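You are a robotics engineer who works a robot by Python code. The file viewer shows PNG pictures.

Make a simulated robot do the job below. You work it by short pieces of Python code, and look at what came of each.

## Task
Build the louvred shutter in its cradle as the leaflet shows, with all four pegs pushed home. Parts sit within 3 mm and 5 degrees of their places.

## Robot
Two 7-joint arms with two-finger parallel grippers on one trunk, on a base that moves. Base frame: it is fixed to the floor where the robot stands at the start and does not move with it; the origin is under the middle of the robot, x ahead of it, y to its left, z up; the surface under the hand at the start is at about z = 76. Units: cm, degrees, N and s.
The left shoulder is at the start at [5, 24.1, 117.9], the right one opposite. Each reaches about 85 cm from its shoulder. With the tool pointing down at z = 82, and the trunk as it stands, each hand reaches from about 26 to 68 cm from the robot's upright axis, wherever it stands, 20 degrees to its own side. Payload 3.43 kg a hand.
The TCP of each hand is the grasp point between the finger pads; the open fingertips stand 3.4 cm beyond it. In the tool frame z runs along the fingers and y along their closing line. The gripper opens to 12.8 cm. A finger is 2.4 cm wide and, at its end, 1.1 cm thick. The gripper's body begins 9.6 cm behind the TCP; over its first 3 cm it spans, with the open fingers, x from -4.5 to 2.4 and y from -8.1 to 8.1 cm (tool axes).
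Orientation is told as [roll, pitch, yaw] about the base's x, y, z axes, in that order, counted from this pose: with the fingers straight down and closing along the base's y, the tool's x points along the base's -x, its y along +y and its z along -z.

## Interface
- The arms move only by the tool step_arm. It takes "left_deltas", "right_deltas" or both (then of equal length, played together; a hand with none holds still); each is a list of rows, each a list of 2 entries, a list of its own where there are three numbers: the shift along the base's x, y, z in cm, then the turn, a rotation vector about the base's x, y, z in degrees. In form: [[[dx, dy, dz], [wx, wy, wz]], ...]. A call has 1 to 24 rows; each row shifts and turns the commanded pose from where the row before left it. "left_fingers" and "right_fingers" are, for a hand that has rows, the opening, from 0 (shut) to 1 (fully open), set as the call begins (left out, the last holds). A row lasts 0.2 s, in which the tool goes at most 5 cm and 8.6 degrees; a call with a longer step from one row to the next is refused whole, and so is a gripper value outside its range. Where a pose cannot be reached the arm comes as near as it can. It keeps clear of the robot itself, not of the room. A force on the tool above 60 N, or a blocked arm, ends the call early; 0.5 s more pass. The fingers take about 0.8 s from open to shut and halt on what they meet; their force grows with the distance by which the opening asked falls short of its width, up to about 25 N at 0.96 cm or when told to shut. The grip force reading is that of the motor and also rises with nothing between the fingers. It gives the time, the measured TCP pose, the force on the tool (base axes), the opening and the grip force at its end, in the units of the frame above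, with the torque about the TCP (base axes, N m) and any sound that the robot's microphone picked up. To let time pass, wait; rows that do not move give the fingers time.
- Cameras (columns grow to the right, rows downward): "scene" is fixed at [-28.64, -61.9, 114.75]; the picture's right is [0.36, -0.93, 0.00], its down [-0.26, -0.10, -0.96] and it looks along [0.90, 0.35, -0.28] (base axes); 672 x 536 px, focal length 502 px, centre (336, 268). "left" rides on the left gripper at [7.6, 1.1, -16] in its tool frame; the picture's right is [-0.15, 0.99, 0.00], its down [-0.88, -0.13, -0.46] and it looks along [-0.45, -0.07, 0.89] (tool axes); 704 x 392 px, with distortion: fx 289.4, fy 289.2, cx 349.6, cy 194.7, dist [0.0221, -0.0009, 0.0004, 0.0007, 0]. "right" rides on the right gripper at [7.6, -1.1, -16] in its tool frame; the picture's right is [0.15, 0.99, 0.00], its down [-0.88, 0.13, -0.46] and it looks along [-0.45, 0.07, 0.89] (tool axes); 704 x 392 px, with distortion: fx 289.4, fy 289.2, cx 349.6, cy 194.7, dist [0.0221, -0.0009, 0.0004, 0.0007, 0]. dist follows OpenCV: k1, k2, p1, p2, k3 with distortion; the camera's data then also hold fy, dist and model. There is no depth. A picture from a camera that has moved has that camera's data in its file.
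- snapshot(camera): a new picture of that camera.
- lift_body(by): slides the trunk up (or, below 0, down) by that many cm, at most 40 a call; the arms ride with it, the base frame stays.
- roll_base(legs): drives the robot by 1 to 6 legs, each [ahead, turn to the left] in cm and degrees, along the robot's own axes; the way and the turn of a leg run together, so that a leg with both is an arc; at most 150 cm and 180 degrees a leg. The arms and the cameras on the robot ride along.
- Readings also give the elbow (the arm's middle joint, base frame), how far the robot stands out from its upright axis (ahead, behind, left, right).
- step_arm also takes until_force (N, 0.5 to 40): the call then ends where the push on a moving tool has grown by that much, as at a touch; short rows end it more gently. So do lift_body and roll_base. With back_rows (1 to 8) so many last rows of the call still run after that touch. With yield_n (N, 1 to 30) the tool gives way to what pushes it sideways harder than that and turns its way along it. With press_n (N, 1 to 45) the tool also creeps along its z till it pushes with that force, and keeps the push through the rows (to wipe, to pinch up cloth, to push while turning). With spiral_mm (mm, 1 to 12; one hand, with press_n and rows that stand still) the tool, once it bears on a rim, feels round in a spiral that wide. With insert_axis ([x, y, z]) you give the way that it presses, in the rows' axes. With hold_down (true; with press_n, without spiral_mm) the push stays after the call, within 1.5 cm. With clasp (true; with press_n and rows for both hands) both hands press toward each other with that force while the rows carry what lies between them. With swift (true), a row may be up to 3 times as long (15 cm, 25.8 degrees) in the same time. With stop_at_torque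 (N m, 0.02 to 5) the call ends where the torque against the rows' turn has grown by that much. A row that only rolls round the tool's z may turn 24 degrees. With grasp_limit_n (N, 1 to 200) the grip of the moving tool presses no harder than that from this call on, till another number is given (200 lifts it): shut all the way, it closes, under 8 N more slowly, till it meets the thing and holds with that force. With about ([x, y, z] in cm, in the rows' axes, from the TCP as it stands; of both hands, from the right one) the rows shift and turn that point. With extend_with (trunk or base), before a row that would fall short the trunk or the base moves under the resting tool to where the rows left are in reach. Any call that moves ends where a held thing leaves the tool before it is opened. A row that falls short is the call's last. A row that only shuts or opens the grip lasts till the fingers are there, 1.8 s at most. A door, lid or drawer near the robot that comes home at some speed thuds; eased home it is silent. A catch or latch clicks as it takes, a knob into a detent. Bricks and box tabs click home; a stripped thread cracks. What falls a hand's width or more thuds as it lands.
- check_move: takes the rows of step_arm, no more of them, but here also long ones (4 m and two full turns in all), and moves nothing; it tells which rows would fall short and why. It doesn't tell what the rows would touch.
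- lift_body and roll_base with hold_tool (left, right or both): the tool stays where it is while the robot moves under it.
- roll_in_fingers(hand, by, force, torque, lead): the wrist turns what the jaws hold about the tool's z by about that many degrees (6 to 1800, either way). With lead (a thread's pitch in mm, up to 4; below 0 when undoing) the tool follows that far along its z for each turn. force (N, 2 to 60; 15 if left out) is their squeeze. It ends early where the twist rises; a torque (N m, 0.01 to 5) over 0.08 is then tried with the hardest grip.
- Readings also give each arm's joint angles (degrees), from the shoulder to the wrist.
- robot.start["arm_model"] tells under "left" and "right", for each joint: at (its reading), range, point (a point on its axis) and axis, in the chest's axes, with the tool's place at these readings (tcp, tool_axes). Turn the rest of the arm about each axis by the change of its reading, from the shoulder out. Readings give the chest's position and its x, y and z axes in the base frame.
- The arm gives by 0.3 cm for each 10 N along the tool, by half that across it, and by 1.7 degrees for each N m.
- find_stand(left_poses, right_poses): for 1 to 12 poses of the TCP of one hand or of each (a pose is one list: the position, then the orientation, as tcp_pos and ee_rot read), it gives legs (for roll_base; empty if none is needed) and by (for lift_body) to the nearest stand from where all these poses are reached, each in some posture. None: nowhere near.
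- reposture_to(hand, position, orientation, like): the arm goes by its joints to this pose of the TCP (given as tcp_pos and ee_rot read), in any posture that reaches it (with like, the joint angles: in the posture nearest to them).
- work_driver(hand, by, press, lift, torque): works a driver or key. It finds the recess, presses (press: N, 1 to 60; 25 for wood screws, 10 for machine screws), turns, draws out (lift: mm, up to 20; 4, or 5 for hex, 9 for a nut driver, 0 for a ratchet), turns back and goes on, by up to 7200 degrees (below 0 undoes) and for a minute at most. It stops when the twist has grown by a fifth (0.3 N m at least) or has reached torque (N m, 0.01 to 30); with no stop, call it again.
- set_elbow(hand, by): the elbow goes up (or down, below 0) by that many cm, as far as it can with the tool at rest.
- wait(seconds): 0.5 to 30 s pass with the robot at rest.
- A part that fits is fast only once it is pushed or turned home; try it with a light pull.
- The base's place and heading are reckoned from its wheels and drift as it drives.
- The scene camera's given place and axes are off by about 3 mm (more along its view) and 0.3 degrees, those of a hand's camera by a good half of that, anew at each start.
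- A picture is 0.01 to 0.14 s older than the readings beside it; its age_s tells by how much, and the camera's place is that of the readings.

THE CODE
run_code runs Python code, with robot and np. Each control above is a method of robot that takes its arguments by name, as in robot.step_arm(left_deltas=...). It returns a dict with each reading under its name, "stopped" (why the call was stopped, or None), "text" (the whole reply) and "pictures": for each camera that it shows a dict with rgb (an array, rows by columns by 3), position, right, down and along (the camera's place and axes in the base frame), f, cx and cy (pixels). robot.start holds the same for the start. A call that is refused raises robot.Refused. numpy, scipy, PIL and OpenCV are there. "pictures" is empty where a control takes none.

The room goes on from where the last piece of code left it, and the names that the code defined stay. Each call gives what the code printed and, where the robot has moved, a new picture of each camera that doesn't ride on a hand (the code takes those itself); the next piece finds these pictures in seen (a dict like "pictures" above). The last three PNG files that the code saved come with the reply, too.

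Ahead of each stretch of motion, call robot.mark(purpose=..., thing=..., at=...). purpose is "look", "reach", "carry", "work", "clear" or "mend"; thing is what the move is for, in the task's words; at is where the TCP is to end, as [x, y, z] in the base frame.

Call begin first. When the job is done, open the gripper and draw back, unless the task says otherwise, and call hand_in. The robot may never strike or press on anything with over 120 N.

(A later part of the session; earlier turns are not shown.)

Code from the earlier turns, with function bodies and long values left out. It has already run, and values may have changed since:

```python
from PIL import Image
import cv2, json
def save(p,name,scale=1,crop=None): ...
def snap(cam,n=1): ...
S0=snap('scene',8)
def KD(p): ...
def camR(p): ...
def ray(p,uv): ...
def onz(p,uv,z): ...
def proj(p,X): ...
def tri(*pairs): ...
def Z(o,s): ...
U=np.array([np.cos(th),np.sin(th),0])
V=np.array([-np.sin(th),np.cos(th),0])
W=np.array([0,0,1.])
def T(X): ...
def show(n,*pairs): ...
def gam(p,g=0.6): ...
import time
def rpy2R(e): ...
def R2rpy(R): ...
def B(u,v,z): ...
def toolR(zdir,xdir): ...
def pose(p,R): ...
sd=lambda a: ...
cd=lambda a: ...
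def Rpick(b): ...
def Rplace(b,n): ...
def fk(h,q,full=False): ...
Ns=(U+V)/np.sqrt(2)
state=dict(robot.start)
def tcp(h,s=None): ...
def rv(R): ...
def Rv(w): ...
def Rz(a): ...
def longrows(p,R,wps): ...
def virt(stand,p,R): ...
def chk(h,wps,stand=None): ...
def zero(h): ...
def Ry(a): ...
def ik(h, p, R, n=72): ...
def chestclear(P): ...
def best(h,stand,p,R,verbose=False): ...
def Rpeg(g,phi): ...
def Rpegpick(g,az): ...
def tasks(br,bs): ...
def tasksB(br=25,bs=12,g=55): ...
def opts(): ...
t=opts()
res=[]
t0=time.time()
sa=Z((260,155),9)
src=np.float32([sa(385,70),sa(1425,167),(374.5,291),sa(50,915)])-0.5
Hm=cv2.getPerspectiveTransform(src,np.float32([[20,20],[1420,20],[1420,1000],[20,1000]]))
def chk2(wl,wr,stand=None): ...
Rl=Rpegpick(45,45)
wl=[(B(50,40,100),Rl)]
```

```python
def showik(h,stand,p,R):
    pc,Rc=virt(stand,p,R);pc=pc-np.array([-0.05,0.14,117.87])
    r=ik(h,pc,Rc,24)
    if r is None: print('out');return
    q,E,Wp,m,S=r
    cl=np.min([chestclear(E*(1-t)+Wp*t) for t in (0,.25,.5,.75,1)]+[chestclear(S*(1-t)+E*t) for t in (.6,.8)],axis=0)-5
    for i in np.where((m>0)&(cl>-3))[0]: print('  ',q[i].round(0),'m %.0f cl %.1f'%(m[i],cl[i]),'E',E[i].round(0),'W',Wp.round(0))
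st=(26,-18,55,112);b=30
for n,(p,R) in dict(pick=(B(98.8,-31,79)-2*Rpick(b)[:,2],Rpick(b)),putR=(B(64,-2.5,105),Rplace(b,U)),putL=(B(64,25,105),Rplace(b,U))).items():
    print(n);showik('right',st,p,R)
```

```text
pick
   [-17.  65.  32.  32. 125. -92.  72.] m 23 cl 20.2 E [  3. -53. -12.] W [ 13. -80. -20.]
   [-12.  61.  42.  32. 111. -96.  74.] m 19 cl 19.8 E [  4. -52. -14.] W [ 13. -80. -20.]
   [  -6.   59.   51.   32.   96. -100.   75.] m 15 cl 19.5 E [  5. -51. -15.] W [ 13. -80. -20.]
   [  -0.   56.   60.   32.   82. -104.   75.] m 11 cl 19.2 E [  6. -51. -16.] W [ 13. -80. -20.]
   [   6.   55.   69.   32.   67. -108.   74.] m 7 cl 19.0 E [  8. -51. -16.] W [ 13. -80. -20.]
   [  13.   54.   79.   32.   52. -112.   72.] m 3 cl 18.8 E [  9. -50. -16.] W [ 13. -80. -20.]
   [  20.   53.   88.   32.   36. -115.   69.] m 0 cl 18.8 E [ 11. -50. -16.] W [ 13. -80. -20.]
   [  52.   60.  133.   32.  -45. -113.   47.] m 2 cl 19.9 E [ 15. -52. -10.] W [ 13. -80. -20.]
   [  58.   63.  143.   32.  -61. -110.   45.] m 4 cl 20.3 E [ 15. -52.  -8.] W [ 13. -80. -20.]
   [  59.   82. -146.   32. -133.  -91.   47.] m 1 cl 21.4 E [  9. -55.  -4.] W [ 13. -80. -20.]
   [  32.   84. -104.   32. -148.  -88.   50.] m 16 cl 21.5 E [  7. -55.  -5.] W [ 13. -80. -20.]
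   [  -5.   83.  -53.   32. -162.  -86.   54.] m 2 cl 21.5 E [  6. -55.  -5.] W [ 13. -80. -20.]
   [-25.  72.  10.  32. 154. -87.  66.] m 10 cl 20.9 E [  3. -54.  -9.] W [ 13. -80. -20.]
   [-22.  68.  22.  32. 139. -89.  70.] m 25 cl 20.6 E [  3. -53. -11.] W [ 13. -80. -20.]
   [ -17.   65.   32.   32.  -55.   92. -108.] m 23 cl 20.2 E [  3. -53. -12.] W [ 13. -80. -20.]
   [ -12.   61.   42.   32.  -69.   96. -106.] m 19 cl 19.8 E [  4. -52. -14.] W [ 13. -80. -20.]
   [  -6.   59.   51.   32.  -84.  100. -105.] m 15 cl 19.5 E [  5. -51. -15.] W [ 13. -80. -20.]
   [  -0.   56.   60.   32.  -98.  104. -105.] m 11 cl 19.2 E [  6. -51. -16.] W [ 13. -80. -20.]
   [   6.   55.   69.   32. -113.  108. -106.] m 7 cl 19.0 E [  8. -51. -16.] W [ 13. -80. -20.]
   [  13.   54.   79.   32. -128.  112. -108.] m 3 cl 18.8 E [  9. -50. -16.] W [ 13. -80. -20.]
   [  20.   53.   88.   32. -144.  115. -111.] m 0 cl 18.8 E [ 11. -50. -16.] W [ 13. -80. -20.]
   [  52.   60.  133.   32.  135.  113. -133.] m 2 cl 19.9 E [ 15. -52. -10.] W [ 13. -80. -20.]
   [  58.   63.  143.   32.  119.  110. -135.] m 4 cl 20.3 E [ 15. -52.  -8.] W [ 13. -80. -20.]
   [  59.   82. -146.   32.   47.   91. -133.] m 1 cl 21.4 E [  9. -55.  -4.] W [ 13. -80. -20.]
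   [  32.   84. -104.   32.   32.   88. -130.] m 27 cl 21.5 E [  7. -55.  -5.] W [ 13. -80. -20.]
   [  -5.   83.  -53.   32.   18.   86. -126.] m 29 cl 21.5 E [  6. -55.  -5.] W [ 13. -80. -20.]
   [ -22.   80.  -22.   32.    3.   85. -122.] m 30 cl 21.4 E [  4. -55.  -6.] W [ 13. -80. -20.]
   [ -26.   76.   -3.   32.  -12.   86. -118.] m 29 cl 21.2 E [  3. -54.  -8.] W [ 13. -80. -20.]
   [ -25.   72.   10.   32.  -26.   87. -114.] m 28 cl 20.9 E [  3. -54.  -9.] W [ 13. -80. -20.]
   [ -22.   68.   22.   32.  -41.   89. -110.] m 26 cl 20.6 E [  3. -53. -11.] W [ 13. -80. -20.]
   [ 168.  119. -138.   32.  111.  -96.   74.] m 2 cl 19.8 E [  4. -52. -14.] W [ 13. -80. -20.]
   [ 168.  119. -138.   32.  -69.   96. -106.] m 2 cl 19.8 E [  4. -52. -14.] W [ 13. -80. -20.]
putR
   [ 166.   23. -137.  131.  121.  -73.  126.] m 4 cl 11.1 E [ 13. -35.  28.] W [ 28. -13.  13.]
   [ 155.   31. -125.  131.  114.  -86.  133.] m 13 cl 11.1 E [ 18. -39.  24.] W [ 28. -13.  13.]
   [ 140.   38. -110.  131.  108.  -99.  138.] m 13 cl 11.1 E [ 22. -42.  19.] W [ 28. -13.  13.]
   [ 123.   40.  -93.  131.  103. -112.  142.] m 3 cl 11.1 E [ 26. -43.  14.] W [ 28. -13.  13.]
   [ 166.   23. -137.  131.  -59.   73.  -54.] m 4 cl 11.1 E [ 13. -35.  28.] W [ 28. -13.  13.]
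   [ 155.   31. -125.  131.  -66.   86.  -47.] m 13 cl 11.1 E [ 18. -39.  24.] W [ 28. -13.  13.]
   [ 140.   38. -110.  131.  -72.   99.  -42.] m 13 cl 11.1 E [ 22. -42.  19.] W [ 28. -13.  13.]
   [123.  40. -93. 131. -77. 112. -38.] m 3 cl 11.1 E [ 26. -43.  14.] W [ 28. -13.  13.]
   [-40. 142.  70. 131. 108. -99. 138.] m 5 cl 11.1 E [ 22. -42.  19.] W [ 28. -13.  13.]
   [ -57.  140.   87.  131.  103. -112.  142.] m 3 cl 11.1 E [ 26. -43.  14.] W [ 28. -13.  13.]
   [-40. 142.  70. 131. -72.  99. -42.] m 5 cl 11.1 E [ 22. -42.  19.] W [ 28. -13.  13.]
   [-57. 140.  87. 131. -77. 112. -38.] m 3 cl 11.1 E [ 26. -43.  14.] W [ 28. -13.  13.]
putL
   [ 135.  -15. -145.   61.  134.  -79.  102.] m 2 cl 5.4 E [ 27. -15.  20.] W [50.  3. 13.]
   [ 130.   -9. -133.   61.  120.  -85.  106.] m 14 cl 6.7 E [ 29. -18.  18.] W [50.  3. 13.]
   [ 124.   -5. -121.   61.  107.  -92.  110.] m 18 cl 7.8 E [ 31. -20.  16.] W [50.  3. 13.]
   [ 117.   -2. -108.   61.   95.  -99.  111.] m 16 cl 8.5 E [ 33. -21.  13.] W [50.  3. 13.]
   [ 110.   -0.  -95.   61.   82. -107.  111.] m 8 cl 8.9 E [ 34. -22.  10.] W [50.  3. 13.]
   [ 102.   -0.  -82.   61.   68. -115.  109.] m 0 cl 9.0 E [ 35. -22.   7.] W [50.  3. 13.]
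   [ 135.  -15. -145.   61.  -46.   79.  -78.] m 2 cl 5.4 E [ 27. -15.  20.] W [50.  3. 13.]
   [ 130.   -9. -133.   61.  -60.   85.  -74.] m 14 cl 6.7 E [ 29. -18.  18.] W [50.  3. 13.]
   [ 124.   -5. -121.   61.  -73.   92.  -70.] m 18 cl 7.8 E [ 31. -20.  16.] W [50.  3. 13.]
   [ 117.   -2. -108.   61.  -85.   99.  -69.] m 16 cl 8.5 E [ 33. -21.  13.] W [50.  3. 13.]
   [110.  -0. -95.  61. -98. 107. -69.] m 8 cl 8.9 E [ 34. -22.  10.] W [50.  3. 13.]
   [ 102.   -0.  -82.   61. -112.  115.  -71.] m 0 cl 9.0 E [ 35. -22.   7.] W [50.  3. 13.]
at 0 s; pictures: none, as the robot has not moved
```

```python
def chk3(st3,wl,wr):
    # waypoints (p,R,zs)
    n=max(len(wl),len(wr));kw={}
    for h,w in(('left',wl),('right',wr)):
        if not w: continue
        w=list(w)+[w[-1]]*(n-len(w))
        w=[virt((*st3,z),p,R) for p,R,z in w]
        kw[h+'_deltas']=longrows(*tcp(h),w)
    t=robot.check_move(**kw)['text']
    return 'ok' if t.startswith('every') else t[t.find('hand')-6:t.find('degrees')]
wl=[(B(45,42,100),Rl,118)]
for st3 in [(26,-18,55),(28,-17,55),(28,-14,50),(28,-12,55),(26,-14,60),(28,-20,62)]:
    print(st3)
    for b in (25,35,45):
        off=lambda R:-2*R[:,2]
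        Rp=Rpick(b);Rq=Rplace(b,U)
        print(' R',b,chk3(st3,wl,[(B(85,-35,95),Rp,118),(B(91.2,-31,79)+off(Rp),Rp,118),(B(88,-33,92),Rp,118),(B(66,-4,106)+off(Rq),Rq,118),(B(64,-2.5,99)+off(Rq),Rq,118)]))
        print(' L',b,chk3(st3,wl,[(B(90,-35,92),Rp,112),(B(98.8,-31,79)+off(Rp),Rp,112),(B(90,-33,98),Rp,122),(B(77,-5,103),Rq,122),(B(72,20,105)+off(Rq),Rq,122),(B(64,25,105)+off(Rq),Rq,122),(B(64,25,99)+off(Rq),Rq,122)]))
    for b in (10,):
        Rp=Rpick(b);Rq=Rplace(b,Ns)
        for u,v in ((82.8,19.5),(55.4,3)):
            for z in(112,118,122):
                print(' S',u,z,chk3(st3,wl,[(B(u,-42,86),Rp,z),(B(u,-36.5,78.3),Rp,z),(B(u,-36.5,88),Rp,z),(B(60,-14,108),Rq,z),(B(56,v-8,107),Rq,z),(B(64,v,106),Rq,z),(B(64,v,104),Rq,z)]))
```

```text
16.7 cm and 82.0 
 S 55.4 118 right hand would fall short: row 4, 5, 6, 7 (row 4: joint 4 at its end (1 is at the shoulder); short by 16.2 cm and 79.0 
 S 55.4 122 right hand would fall short: row 4, 5, 6, 7 (row 4: joint 4 at its end (1 is at the shoulder); short by 15.4 cm and 74.0 
(28, -17, 55)
 R 25 right hand would fall short: row 4, 5 (row 4: joint 4 at its end (1 is at the shoulder); short by 14.9 cm and 44.0 
 L 25 right hand would fall short: row 5, 6, 7 (row 5: joint 1, 2 at its end (1 is at the shoulder); short by 9.7 cm and 0.0 
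 R 35 right hand would fall short: row 4, 5 (row 4: joint 4 at its end (1 is at the shoulder); short by 19.2 cm and 57.0 
 L 35 right hand would fall short: row 5, 6, 7 (row 5: joint 1, 2 at its end (1 is at the shoulder); short by 12.6 cm and 0.0 
 R 45 right hand would fall short: row 4, 5 (row 4: joint 4 at its end (1 is at the shoulder); short by 22.6 cm and 67.0 
 L 45 right hand would fall short: row 5, 6, 7 (row 5: joint 1, 2 at its end (1 is at the shoulder); short by 16.2 cm and 0.0 
 S 82.8 112 right hand would fall short: row 4, 5, 6, 7 (row 4: joint 4 at its end (1 is at the shoulder); short by 7.4 cm and 30.0 
 S 82.8 118 right hand would fall short: row 4, 5, 6, 7 (row 4: joint 4 at its end (1 is at the shoulder); short by 11.2 cm and 43.0 
 S 82.8 122 right hand would fall short: row 4, 5, 6, 7 (row 4: joint 4 at its end (1 is at the shoulder); short by 11.6 cm and 45.0 
 S 55.4 112 right hand would fall short: row 1, 4, 5, 6, 7 (row 1: joint 1, 6 at its end (1 is at the shoulder); short by 4.2 cm and 15.0 
 S 55.4 118 right hand would fall short: row 4, 5, 6, 7 (row 4: joint 4 at its end (1 is at the shoulder); short by 16.8 cm and 82.0 
 S 55.4 122 right hand would fall short: row 4, 5, 6, 7 (row 4: joint 4 at its end (1 is at the shoulder); short by 16.0 cm and 78.0 
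(28, -14, 50)
 R 25 right hand would fall short: row 4, 5 (row 4: joint 4 at its end (1 is at the shoulder); short by 13.4 cm and 40.0 
 L 25 right hand would fall short: row 5, 6, 7 (row 5: joint 1, 2 at its end (1 is at the shoulder); short by 10.9 cm and 0.0 
 R 35 right hand would fall short: row 4, 5 (row 4: joint 4 at its end (1 is at the shoulder); short by 18.3 cm and 54.0 
 L 35 right hand would fall short: row 5, 6, 7 (row 5: joint 1, 2 at its end (1 is at the shoulder); short by 13.9 cm and 0.0 
 R 45 right hand would fall short: row 4, 5 (row 4: joint 4 at its end (1 is at the shoulder); short by 21.7 cm and 64.0 
 L 45 right hand would fall short: row 4, 5, 6, 7 (row 4: joint 4 at its end (1 is at the shoulder); short by 5.9 cm and 23.0 
 S 82.8 112 right hand would fall short: row 4, 5, 6, 7 (row 4: joint 4 at its end (1 is at the shoulder); short by 5.5 cm and 22.0 
 S 82.8 118 right hand would fall short: row 4, 5, 6, 7 (row 4: joint 4 at its end (1 is at the shoulder); short by 10.2 cm and 40.0 
 S 82.8 122 right hand would fall short: row 2, 4, 5, 6, 7 (row 2: the arm is stretched; short by 2.4 cm and 0.0 
 S 55.4 112 right hand would fall short: row 1, 2, 3, 4, 5, 6, 7 (row 1: joint 2, 3 at its end (1 is at the shoulder); short by 2.2 cm and 8.0 
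 S 55.4 118 right hand would fall short: row 4, 5, 6, 7 (row 4: joint 4 at its end (1 is at the shoulder); short by 15.9 cm and 77.0 
 S 55.4 122 right hand would fall short: row 4, 5, 6, 7 (row 4: joint 4 at its end (1 is at the shoulder); short by 15.1 cm and 74.0 
(28, -12, 55)
 R 25 right hand would fall short: row 4, 5 (row 4: joint 4 at its end (1 is at the shoulder); short by 15.4 cm and 46.0 
 L 25 right hand would fall short: row 2, 5, 6, 7 (row 2: the arm is stretched; short by 1.2 cm and 0.0 
 R 35 right hand would fall short: row 4, 5 (row 4: joint 4 at its end (1 is at the shoulder); short by 19.1 cm and 56.0 
 L 35 right hand would fall short: row 4, 5, 6, 7 (row 4: joint 4 at its end (1 is at the shoulder); short by 7.5 cm and 29.0 
 R 45 right hand would fall short: row 4, 5 (row 4: joint 4 at its end (1 is at the shoulder); short by 22.2 cm and 66.0 
 L 45 right hand would fall short: row 4, 5, 6, 7 (row 4: joint 4 at its end (1 is at the shoulder); short by 11.3 cm and 43.0 
 S 82.8 112 right hand would fall short: row 4, 5, 6, 7 (row 4: joint 4, 6 at its end (1 is at the shoulder); short by 7.3 cm and 29.0 
 S 82.8 118 right hand would fall short: row 1, 4, 5, 6, 7 (row 1: joint 6 at its end (1 is at the shoulder); short by 0.7 cm and 2.0 
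 S 82.8 122 right hand would fall short: row 1, 2, 4, 5, 6, 7 (row 1: joint 6 at its end (1 is at the shoulder); short by 3.1 cm and 11.0 
 S 55.4 112 right hand would fall short: row 1, 2, 3, 4, 5, 6, 7 (row 1: joint 1, 6 at its end (1 is at the shoulder); short by 13.6 cm and 44.0 
 S 55.4 118 right hand would fall short: row 1, 4, 5, 6, 7 (row 1: joint 1, 6 at its end (1 is at the shoulder); short by 8.7 cm and 27.0 
 S 55.4 122 right hand would fall short: row 4, 5, 6, 7 (row 4: joint 1, 4 at its end (1 is at the shoulder); short by 13.9 cm and 67.0 
(26, -14, 60)
 R 25 right hand would fall short: row 4, 5 (row 4: joint 4 at its end (1 is at the shoulder); short by 14.1 cm and 42.0 
 L 25 right hand would fall short: row 2, 5, 6, 7 (row 2: the arm is stretched; short by 2.8 cm and 0.0 
 R 35 right hand would fall short: row 4, 5 (row 4: joint 4 at its end (1 is at the shoulder); short by 17.9 cm and 53.0 
 L 35 right hand would fall short: row 4, 5, 6, 7 (row 4: joint 4 at its end (1 is at the shoulder); short by 5.2 cm and 20.0 
 R 45 right hand would fall short: row 4, 5 (row 4: joint 4 at its end (1 is at the shoulder); short by 21.1 cm and 63.0 
 L 45 right hand would fall short: row 4, 5, 6, 7 (row 4: joint 4 at its end (1 is at the shoulder); short by 9.7 cm and 37.0 
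 S 82.8 112 right hand would fall short: row 4, 5 (row 4: joint 4, 6 at its end (1 is at the shoulder); short by 5.6 cm and 23.0 
 S 82.8 118 right hand would fall short: row 1, 2, 4, 5, 6, 7 (row 1: joint 6 at its end (1 is at the shoulder); short by 1.9 cm and 6.0 
 S 82.8 122 right hand would fall short: row 1, 2, 4, 5, 6, 7 (row 1: joint 6 at its end (1 is at the shoulder); short by 3.7 cm and 12.0 
 S 55.4 112 right hand would fall short: row 1, 2, 3, 4, 5, 6, 7 (row 1: joint 1, 6 at its end (1 is at the shoulder); short by 12.9 cm and 42.0 
 S 55.4 118 right hand would fall short: row 1, 4, 5, 6, 7 (row 1: joint 1, 6 at its end (1 is at the shoulder); short by 7.3 cm and 23.0 
 S 55.4 122 right hand would fall short: row 4, 5, 6, 7 (row 4: joint 4 at its end (1 is at the shoulder); short by 13.3 cm and 65.0 
(28, -20, 62)
 R 25 right hand would fall short: row 4, 5 (row 4: joint 4 at its end (1 is at the shoulder); short by 16.4 cm and 49.0 
 L 25 ok
 R 35 right hand would fall short: row 4, 5 (row 4: joint 4 at its end (1 is at the shoulder); short by 20.6 cm and 61.0 
 L 35 right hand would fall short: row 5, 6, 7 (row 5: joint 1, 2 at its end (1 is at the shoulder); short by 9.4 cm and 0.0 
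 R 45 right hand would fall short: row 4, 5 (row 4: joint 4 at its end (1 is at the shoulder); short by 23.6 cm and 70.0 
 L 45 right hand would fall short: row 4, 5, 6, 7 (row 4: joint 4 at its end (1 is at the shoulder); short by 10.4 cm and 39.0 
 S 82.8 112 right hand would fall short: row 4, 5, 6, 7 (row 4: joint 4 at its end (1 is at the shoulder); short by 9.1 cm and 36.0 
 S 82.8 118 right hand would fall short: row 4, 5, 6, 7 (row 4: joint 4 at its end (1 is at the shoulder); short by 12.2 cm and 47.0 
 S 82.8 122 right hand would fall short: row 4, 5, 6, 7 (row 4: joint 4 at its end (1 is at the shoulder); short by 12.5 cm and 49.0 
 S 55.4 112 right hand would fall short: row 1, 2, 3, 4, 5, 6, 7 (row 1: joint 1, 6 at its end (1 is at the shoulder); short by 5.1 cm and 18.0 
 S 55.4 118 right hand would fall short: row 3, 4, 5, 6, 7 (row 3: the arm would meet the robot's body; short by 3.4 cm and 0.0 
 S 55.4 122 right hand would fall short: row 4, 5, 6, 7 (row 4: joint 1, 4 at its end (1 is at the shoulder); short by 16.4 cm and 80.0
at 0 s; pictures: scene
```

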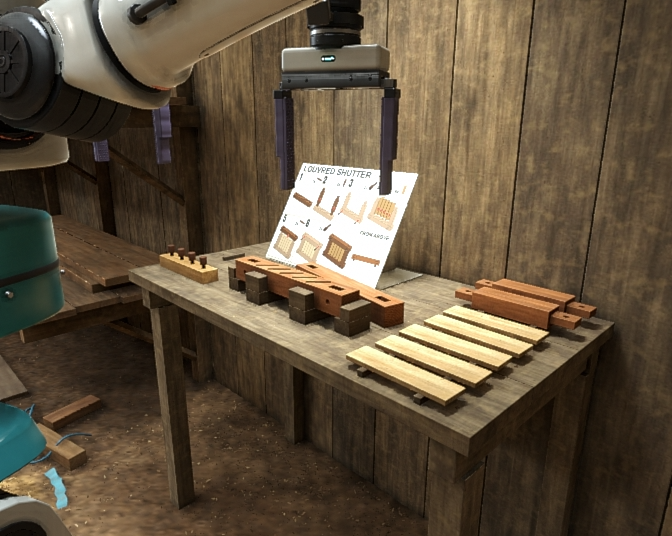

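```python
def opts():
    t={}
    o=lambda p,R,k=2:('right',p-k*R[:,2],R)
    t['pick1']=[[o(B(91.2,-31,79),Rpick(b))] for b in (30,)]
    t['putR']=[[o(B(64,-2.5,z),Rplace(b,U)) for z in(99,104)] for b in (30,)]
    t['putL']=[[o(B(64,25,z),Rplace(b,U)) for z in(99,104)] for b in (30,)]
    t['slat']=[[o(B(u,-33.5,77.6),Rpick(30),3) for u in(62,82.8)]+[o(B(64,v,z),Rplace(30,Ns),3) for v in (19.5,7) for z in (100,103.5)]]
    t['slatl']=[[o(B(55.4,-33.3,78),Rpick(10),3.4)]+[o(B(64,3,z),Rplace(10,Ns),3.4) for z in (100,103.5)]]
    t['top']=[[('right',B(64,11.2,110),toolR(-W,V)),('right',B(75.3,6.5,81),toolR(-W,V))]]
    g=50
    for n,v in(('R',-2.5),('L',25)):
        for m,z in(('peg',81.5),('pegT',102.7)):
            t[m+n]=[[('left',B(u,v,z)-2.4*Rpeg(g,phi)[:,2],Rpeg(g,phi)) for u in (54,60)] for phi in ((0,25,50) if m=='peg' else (30,60,85))]
    t['pegpick']=[[('left',B(60,v,82)-2.4*Rpegpick(g,az)[:,2],Rpegpick(g,az)) for v in (40,55)] for az in (35,)]
    return t
t=opts();res=[];t0=time.time()
for u0 in (14,18,22,26):
  for v0 in (-22,-18,-14,-10):
    for psi in (20,30,40,50):
        s={}
        for k,os_ in t.items():
            s[k]=max((int(min(best(h,(u0,v0,psi,zs),p,R)[0] for h,p,R in o)),i,zs) for i,o in enumerate(os_) for zs in (108,114,121))
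        res.append((min(v[0] for k,v in s.items() if k not in('putL','pick1')),(u0,v0,psi),s))
res.sort(key=lambda x:-x[0])
for r in res[:12]: print(r[0],r[1],' '.join('%s %d/%d/%d'%(k,*v) for k,v in r[2].items()))
```

```text
26 (22, -22, 40) pick1 45/0/108 putR 27/0/121 putL -50/0/121 slat 27/0/121 slatl 29/0/121 top 26/0/121 pegR 38/2/121 pegTR 29/2/121 pegL 56/1/121 pegTL 49/0/121 pegpick 40/0/108
25 (18, -18, 40) pick1 17/0/108 putR 25/0/114 putL 0/0/121 slat 29/0/114 slatl 27/0/121 top 29/0/121 pegR 42/2/121 pegTR 32/2/121 pegL 55/1/121 pegTL 49/0/114 pegpick 42/0/108
22 (14, -14, 40) pick1 -50/0/121 putR 22/0/108 putL 14/0/121 slat 22/0/108 slatl 23/0/108 top 27/0/121 pegR 37/2/114 pegTR 37/2/121 pegL 52/1/114 pegTL 50/0/114 pegpick 41/0/108
22 (22, -18, 40) pick1 39/0/108 putR 22/0/114 putL 0/0/121 slat 27/0/108 slatl 27/0/121 top 30/0/121 pegR 35/2/121 pegTR 25/2/121 pegL 52/1/121 pegTL 45/0/108 pegpick 44/0/108
22 (26, -22, 40) pick1 56/0/108 putR 28/0/114 putL -50/0/121 slat 24/0/121 slatl 29/0/121 top 25/0/121 pegR 32/2/121 pegTR 22/2/121 pegL 54/1/121 pegTL 44/0/114 pegpick 44/0/114
21 (14, -18, 40) pick1 -50/0/121 putR 27/0/121 putL -50/0/121 slat 30/0/108 slatl 28/0/121 top 21/0/114 pegR 41/2/114 pegTR 39/2/121 pegL 55/1/108 pegTL 55/0/121 pegpick 28/0/108
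21 (18, -14, 30) pick1 -50/0/121 putR 27/0/108 putL -6/0/121 slat 28/0/108 slatl 26/0/121 top 24/0/121 pegR 33/2/121 pegTR 21/2/121 pegL 48/2/121 pegTL 46/1/121 pegpick 49/0/121
19 (18, -14, 40) pick1 -5/0/108 putR 19/0/108 putL 13/0/121 slat 26/0/108 slatl 23/0/121 top 27/0/121 pegR 41/2/121 pegTR 29/2/121 pegL 52/1/121 pegTL 46/1/121 pegpick 43/0/114
19 (18, -10, 30) pick1 -50/0/121 putR 23/0/108 putL 7/0/121 slat 25/0/108 slatl 24/0/121 top 31/0/121 pegR 32/2/121 pegTR 19/2/121 pegL 52/2/121 pegTL 41/2/121 pegpick 45/0/121
19 (26, -22, 50) pick1 43/0/108 putR 19/0/114 putL 5/0/121 slat 22/0/114 slatl 27/0/121 top 30/0/121 pegR 39/2/121 pegTR 31/2/121 pegL 57/1/114 pegTL 48/0/121 pegpick 32/0/108
18 (18, -22, 40) pick1 26/0/108 putR 28/0/121 putL -50/0/121 slat 28/0/121 slatl 29/0/121 top 18/0/114 pegR 45/2/121 pegTR 36/2/121 pegL 55/1/114 pegTL 52/0/121 pegpick 27/0/108
18 (22, -14, 40) pick1 31/0/108 putR 18/0/108 putL 11/0/121 slat 22/0/108 slatl 24/0/121 top 30/0/121 pegR 31/2/121 pegTR 21/2/121 pegL 49/2/121 pegTL 45/1/121 pegpick 48/0/121
at 0 s; pictures: none, as the robot has not moved
```

```python
def chk3(st3,wl,wr):
    n=max(len(wl),len(wr));kw={}
    for h,w in(('left',wl),('right',wr)):
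        if not w: continue
        w=list(w)+[w[-1]]*(n-len(w))
        w=[virt((*st3,z) if np.isscalar(z) else z,p,R) for p,R,z in w]
        kw[h+'_deltas']=longrows(*tcp(h),w)
    t=robot.check_move(**kw)['text']
    return 'ok' if t.startswith('every') else t[t.find('hand')-6:t.find('degrees')].replace('hand would fall short:','').replace('(1 is at the shoulder)','')
def slerp(R1,R2,t): return Rv(rv(R2@R1.T)*t)@R1
Rl=Rpegpick(50,35)
wl=[(B(48,45,98),Rl,118)]
off=lambda R,k=2:-k*R[:,2]
for A_ in [(29,-13,45),(29,-14,48),(29,-12,42),(28,-13,50)]:
    Bs=(A_[0]-10*cd(A_[2]),A_[1]-10*sd(A_[2]),A_[2])
    print(A_,np.round(Bs,1))
    for b in (25,35):
      for z in (118,122):
        Rp=Rpick(b);Rq=Rplace(b,U)
        print(' L',b,z,chk3(A_,wl,[(B(85,-35,95),Rp,z),(B(91.2,-30,79)+off(Rp),Rp,z),(B(91,-30,88),Rp,z),(B(88,-18,103),slerp(Rp,Rq,.6),z),(B(77,2,105),Rq,z),(B(68,18,104)+off(Rq),Rq,z),(B(64,25,103)+off(Rq),Rq,z),(B(64,25,97)+off(Rq),Rq,z)]))
    for b in (30,40):
        Rp=Rpick(b);Rq=Rplace(b,U);zb=(*Bs,121)
        print(' R',b,chk3(A_,wl,[(B(90,-35,92),Rp,112),(B(98.8,-30,79)+off(Rp),Rp,112),(B(94,-31,90),Rp,112),(B(85,-28,103),slerp(Rp,Rq,.5),zb),(B(74,-10,105),Rq,zb),(B(64,-2.5,103)+off(Rq),Rq,zb),(B(64,-2.5,97)+off(Rq),Rq,zb)]))
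    for b,u,v in ((30,82.8,19.5),(30,62,7),(10,55.4,3)):
        Rp=Rpick(b);Rq=Rplace(b,Ns)
        for z in(121,):
            print(' S',u,z,chk3(Bs,wl,[(B(u,-40,86),Rp,z),(B(u,-36.3,79),Rp,z),(B(u,-36.3,88),Rp,z),(B(76,-25,102),slerp(Rp,Rq,.6),z),(B(74,v-10,107),Rq,z),(B(64,v,103)+off(Rq,3),Rq,z),(B(64,v,100)+off(Rq,3),Rq,z)]))
```

```text
(29, -13, 45) [ 21.9 -20.1  45. ]
 L 25 118 ok
 L 25 122 ok
 L 35 118 right  row 6, 7, 8 (row 6: joint 1, 2 at its end ; short by 15.5 cm and 0.0 
 L 35 122 ok
 R 30 right  row 6, 7 (row 6: joint 1, 2 at its end ; short by 2.4 cm and 0.0 
 R 40 right  row 6, 7 (row 6: joint 1, 2 at its end ; short by 5.4 cm and 0.0 
 S 82.8 121 right  row 6, 7 (row 6: joint 1, 2 at its end ; short by 12.8 cm and 0.0 
 S 62 121 right  row 7 (row 7: joint 1, 2 at its end ; short by 2.0 cm and 0.0 
 S 55.4 121 ok
(29, -14, 48) [ 22.3 -21.4  48. ]
 L 25 118 right  row 6, 7, 8 (row 6: joint 1, 2 at its end ; short by 12.2 cm and 0.0 
 L 25 122 right  row 6, 7, 8 (row 6: joint 1, 2 at its end ; short by 12.7 cm and 0.0 
 L 35 118 right  row 6, 7, 8 (row 6: joint 1, 2 at its end ; short by 14.5 cm and 0.0 
 L 35 122 right  row 6, 7, 8 (row 6: joint 1, 2 at its end ; short by 15.1 cm and 0.0 
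 R 30 right  row 6, 7 (row 6: joint 1, 2 at its end ; short by 1.8 cm and 0.0 
 R 40 right  row 6, 7 (row 6: joint 1, 2 at its end ; short by 4.9 cm and 0.0 
 S 82.8 121 right  row 6, 7 (row 6: joint 1, 2 at its end ; short by 11.6 cm and 0.0 
 S 62 121 ok
 S 55.4 121 ok
(29, -12, 42) [ 21.6 -18.7  42. ]
 L 25 118 ok
 L 25 122 ok
 L 35 118 ok
 L 35 122 ok
 R 30 ok
 R 40 right  row 6, 7 (row 6: joint 1, 2 at its end ; short by 5.8 cm and 0.0 
 S 82.8 121 ok
 S 62 121 ok
 S 55.4 121 ok
(28, -13, 50) [ 21.6 -20.7  50. ]
 L 25 118 right  row 6, 7, 8 (row 6: joint 1, 2 at its end ; short by 9.4 cm and 0.0 
 L 25 122 right  row 6, 7, 8 (row 6: joint 1, 2 at its end ; short by 9.8 cm and 0.0 
 L 35 118 right  row 6, 7, 8 (row 6: joint 1, 2 at its end ; short by 11.7 cm and 0.0 
 L 35 122 right  row 6, 7, 8 (row 6: joint 1, 2 at its end ; short by 12.5 cm and 0.0 
 R 30 right  row 7 (row 7: joint 1, 2 at its end ; short by 3.0 cm and 0.0 
 R 40 right  row 6, 7 (row 6: joint 1, 2 at its end ; short by 2.8 cm and 0.0 
 S 82.8 121 right  row 6, 7 (row 6: joint 1, 2 at its end ; short by 8.6 cm and 0.0 
 S 62 121 ok
 S 55.4 121 ok
at 0 s; pictures: scene
```

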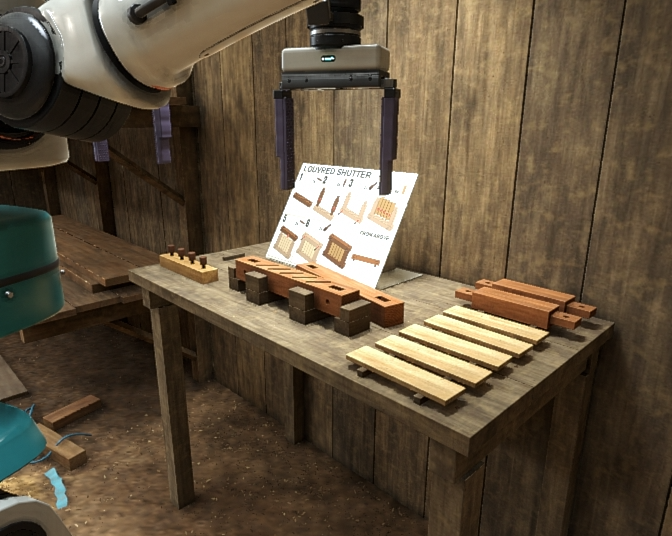

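```python
def legs2stand(legs,x=0,y=0,h=0):
    for a,t in legs:
        if abs(t)<1e-6: x+=a*cd(h);y+=a*sd(h)
        else:
            r=a/np.radians(t);x+=r*(sd(h+t)-sd(h));y-=r*(cd(h+t)-cd(h))
        h+=t
    return x,y,h
for uu in (80,85,90,95,100):
    Rd=toolR(-W,-U)
    r=robot.find_stand(right_poses=[pose(B(uu,-10,95),Rd)],left_poses=[pose(B(uu,30,95),Rd)])
    if r.get('legs') is not None:
        x,y,h=legs2stand(r['legs']);print(uu,T(np.array([x,y,0])),h+24.4,r['by'])
    else: print(uu,r['text'])
# outline of the robot in the scene picture, on planes y=const
for n,uv in dict(chest_top=(55,215),chest_front=(64,295),chest_bot=(0,336),hip=(46,440),hip_top=(0,403),hip_bot=(0,478),knee=(70,536),kneetop=(25,497)).items():
    d=ray(S0,uv);o=S0['position']
    print(n,*[o+d*(y-o[1])/d[1] for y in (-15,-8,0,12)])
```

```text
80 [30.41  5.58  0.  ] 9.399999999999999 0.0
85 [34.15 15.49  0.  ] -5.600000000000001 0.0
90 [34.15 15.49  0.  ] -5.600000000000001 0.0
95 legs: None
by: None
100 legs: None
by: None
chest_top [  9.88 -15.   105.38] [ 15.63  -8.   103.98] [ 22.2    0.   102.38] [32.05 12.   99.99]
chest_front [  9.44 -15.    96.54] [15.12 -8.   93.82] [21.62  0.   90.72] [31.36 12.   86.06]
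chest_bot [  1.75 -15.    94.8 ] [ 6.29 -8.   91.83] [11.47  0.   88.42] [19.25 12.   83.32]
hip [  4.42 -15.    81.35] [ 9.35 -8.   76.37] [14.99  0.   70.67] [23.45 12.   62.13]
hip_top [  0.47 -15.    88.15] [ 4.81 -8.   84.18] [ 9.78 -0.   79.65] [17.23 12.   72.84]
hip_bot [ -1.01 -15.    80.48] [ 3.11 -8.   75.37] [ 7.83  0.   69.52] [14.9  12.   60.75]
knee [  5.18 -15.    67.71] [10.22 -8.   60.69] [15.99  0.   52.67] [24.64 12.   40.64]
kneetop [  1.01 -15.    76.58] [ 5.43 -8.   70.89] [10.49  0.   64.38] [18.07 12.   54.61]
at 0 s; pictures: scene
```

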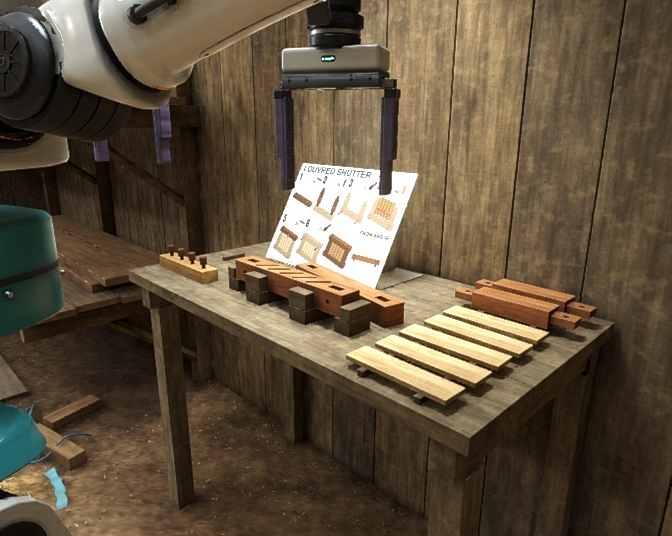

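```python
def upd(r):
    global state
    for k,v in r.items():
        if k!='pictures': state[k]=v
    return r
def rep(r,hs=('left','right')):
    print('t',r.get('t'),'stopped',r.get('stopped'),'base',r.get('robot x, y, heading'),'chest',r.get('chest position'))
    for h in hs:
        if h+'_tcp_pos' in r:
            print(' ',h,'uvz',T(np.array(r[h+'_tcp_pos'])),'rot',r[h+'_ee_rot'],'F',T(np.array(r[h+'_force'])),'M',T(np.array(r[h+'_ft_torque'])),'open',r[h+'_opening'],'gf',r[h+'_grasp_force'],'q',r[h+'_joint angles'])
    known=('stopped','text','pictures','t','robot x, y, heading','chest position','chest axes','stands out','trunk travel left (down, up)')
    ex={k:v for k,v in r.items() if k not in known and not k.startswith(('left_','right_'))}
    if ex: print('  ',ex)
tgt=B(29,-12,0);d=tgt[:2]-np.array([0.1,0.0]);a=np.degrees(np.arctan2(d[1],d[0]));print(tgt,a,np.linalg.norm(d))
robot.mark(purpose='reach',thing='rail',at=[float(x) for x in B(91.2,-32,80)])
r=upd(robot.roll_base(legs=[[0,float(a)],[float(np.linalg.norm(d)),0]]));rep(r);print(r['text'])
L1=snap('left',4);R1=snap('right',2)
save(L1,'a.png',2);save(R1,'b.png',2)
```

```text
[ 21.45 -22.91   0.  ] -47.01297830735491 31.316441135590473
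t 4.6 stopped None base [21.16, -23.46, -47.8] chest [21.49, -23.61, 117.93]
  left uvz [ 71.62 -25.15 110.74] rot [-0.1, 0.1, -47.6] F [ 0.45 -0.02  0.5 ] M [ 0.01  0.02 -0.02] open 12.79 gf 0.1 q [113.8, 19.7, -91.0, 89.5, -67.6, 97.0, -108.9]
  right uvz [ 45.94 -60.68 108.89] rot [0.0, 0.0, -47.8] F [-0.51 -0.56 -0.3 ] M [0.04 0.01 0.  ] open 12.79 gf 0.0 q [-10.9, 109.3, 29.0, 116.8, -65.2, 96.2, -145.1]
t: 4.6
left_tcp_pos: [54.83, -52.49, 110.74]
left_ee_rot: [-0.1, 0.1, -47.6]
left_force: [0.4, -0.2, 0.5]
left_ft_torque: [0.02, 0.01, -0.02]
left_opening: 12.79
left_grasp_force: 0.1
left_joint angles: [113.8, 19.7, -91.0, 89.5, -67.6, 97.0, -108.9]
left_elbow: [67.36, -25.66, 130.0]
right_tcp_pos: [16.77, -74.24, 108.89]
right_ee_rot: [0.0, 0.0, -47.8]
right_force: [-0.7, -0.3, -0.3]
right_ft_torque: [0.04, -0.01, 0.0]
right_opening: 12.79
right_grasp_force: 0.0
right_joint angles: [-10.9, 109.3, 29.0, 116.8, -65.2, 96.2, -145.1]
right_elbow: [-11.81, -65.67, 128.68]
trunk travel left (down, up): [-35.0, 5.1]
robot x, y, heading: [21.16, -23.46, -47.8]
stands out: [48.3, 28.0, 38.4, 60.2]
chest position: [21.49, -23.61, 117.93]
chest axes: [[0.6724, -0.7401, -0.0003], [0.7401, 0.6724, 0.0], [0.0002, -0.0003, 1.0]]
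at 5 s; pictures: scene, a.png, b.png
```

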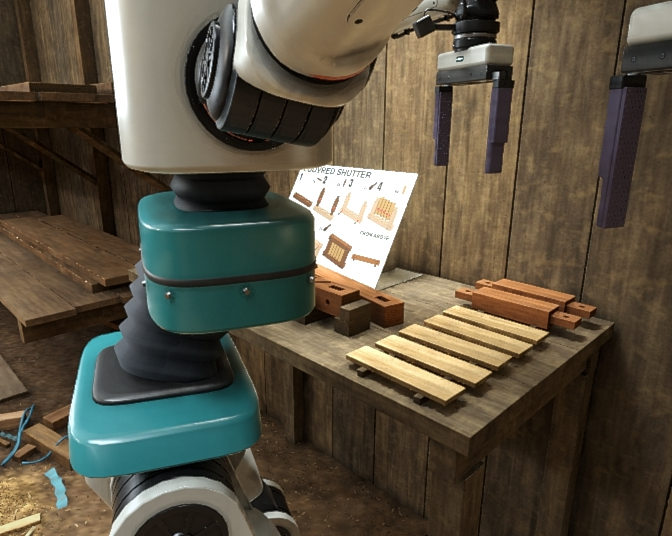

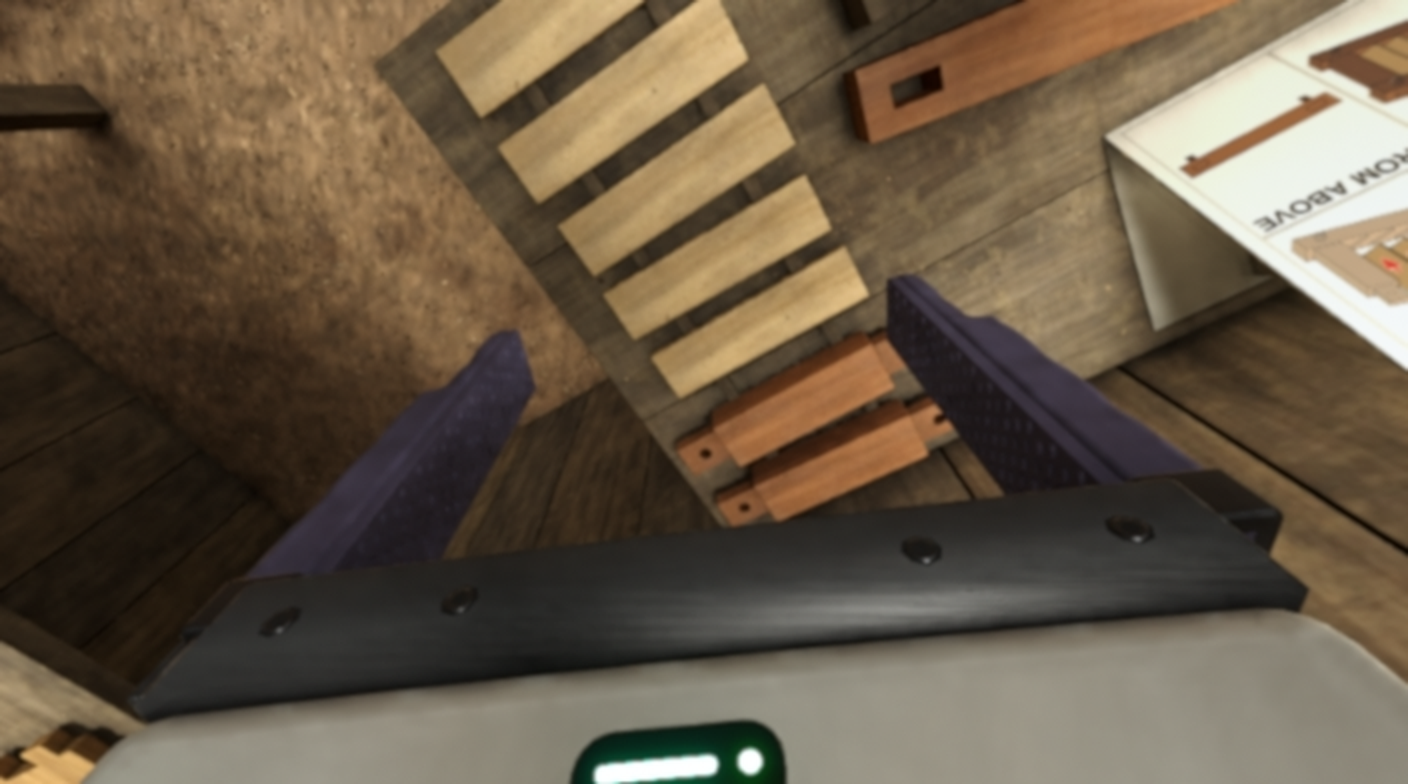

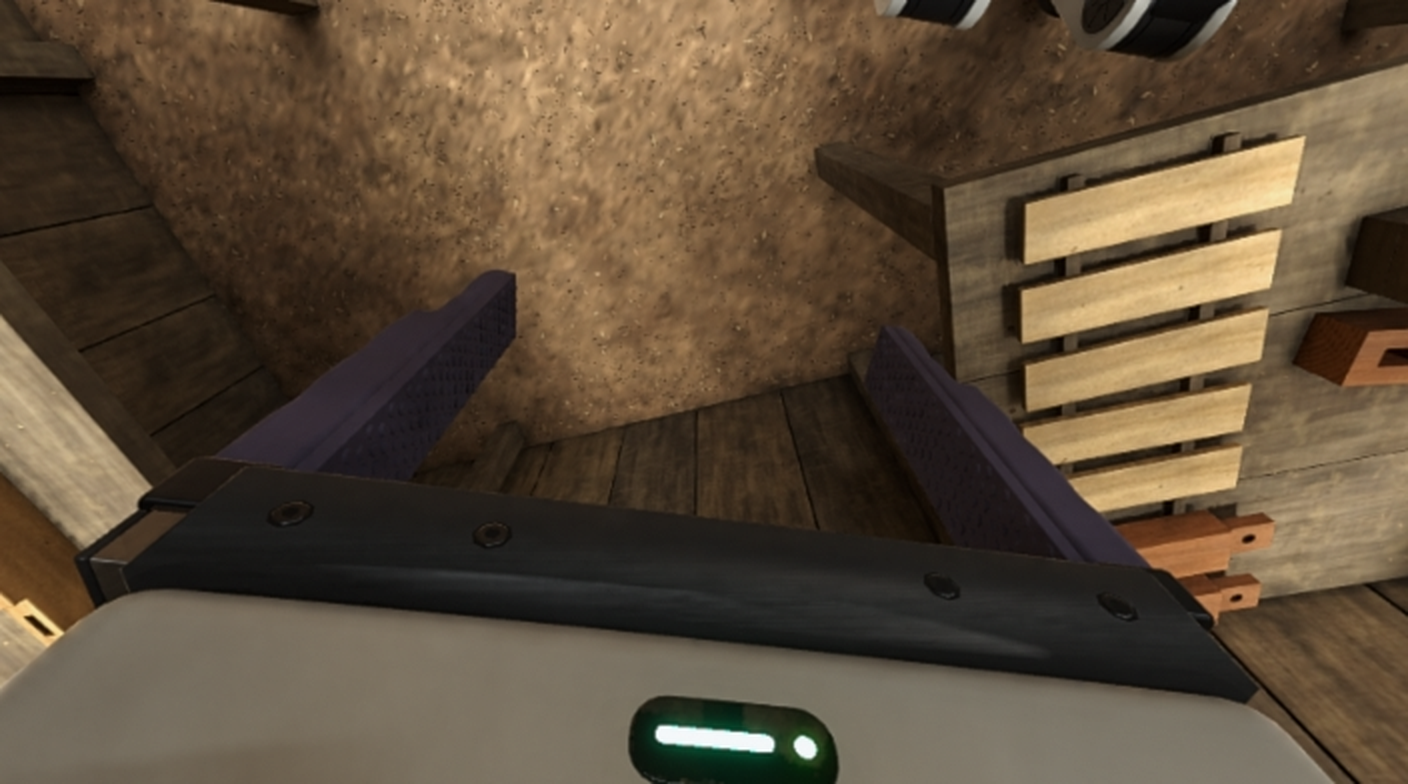

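```python
L1=snap('left',8);R1=snap('right',8)
save(L1,'a.png',8,(290,110,490,275));save(R1,'b.png',5,(455,30,704,330));save(gam(L1,0.8),'c.png',6,(400,0,704,200))
```

```text
at 5 s; pictures: a.png, b.png, c.png
```

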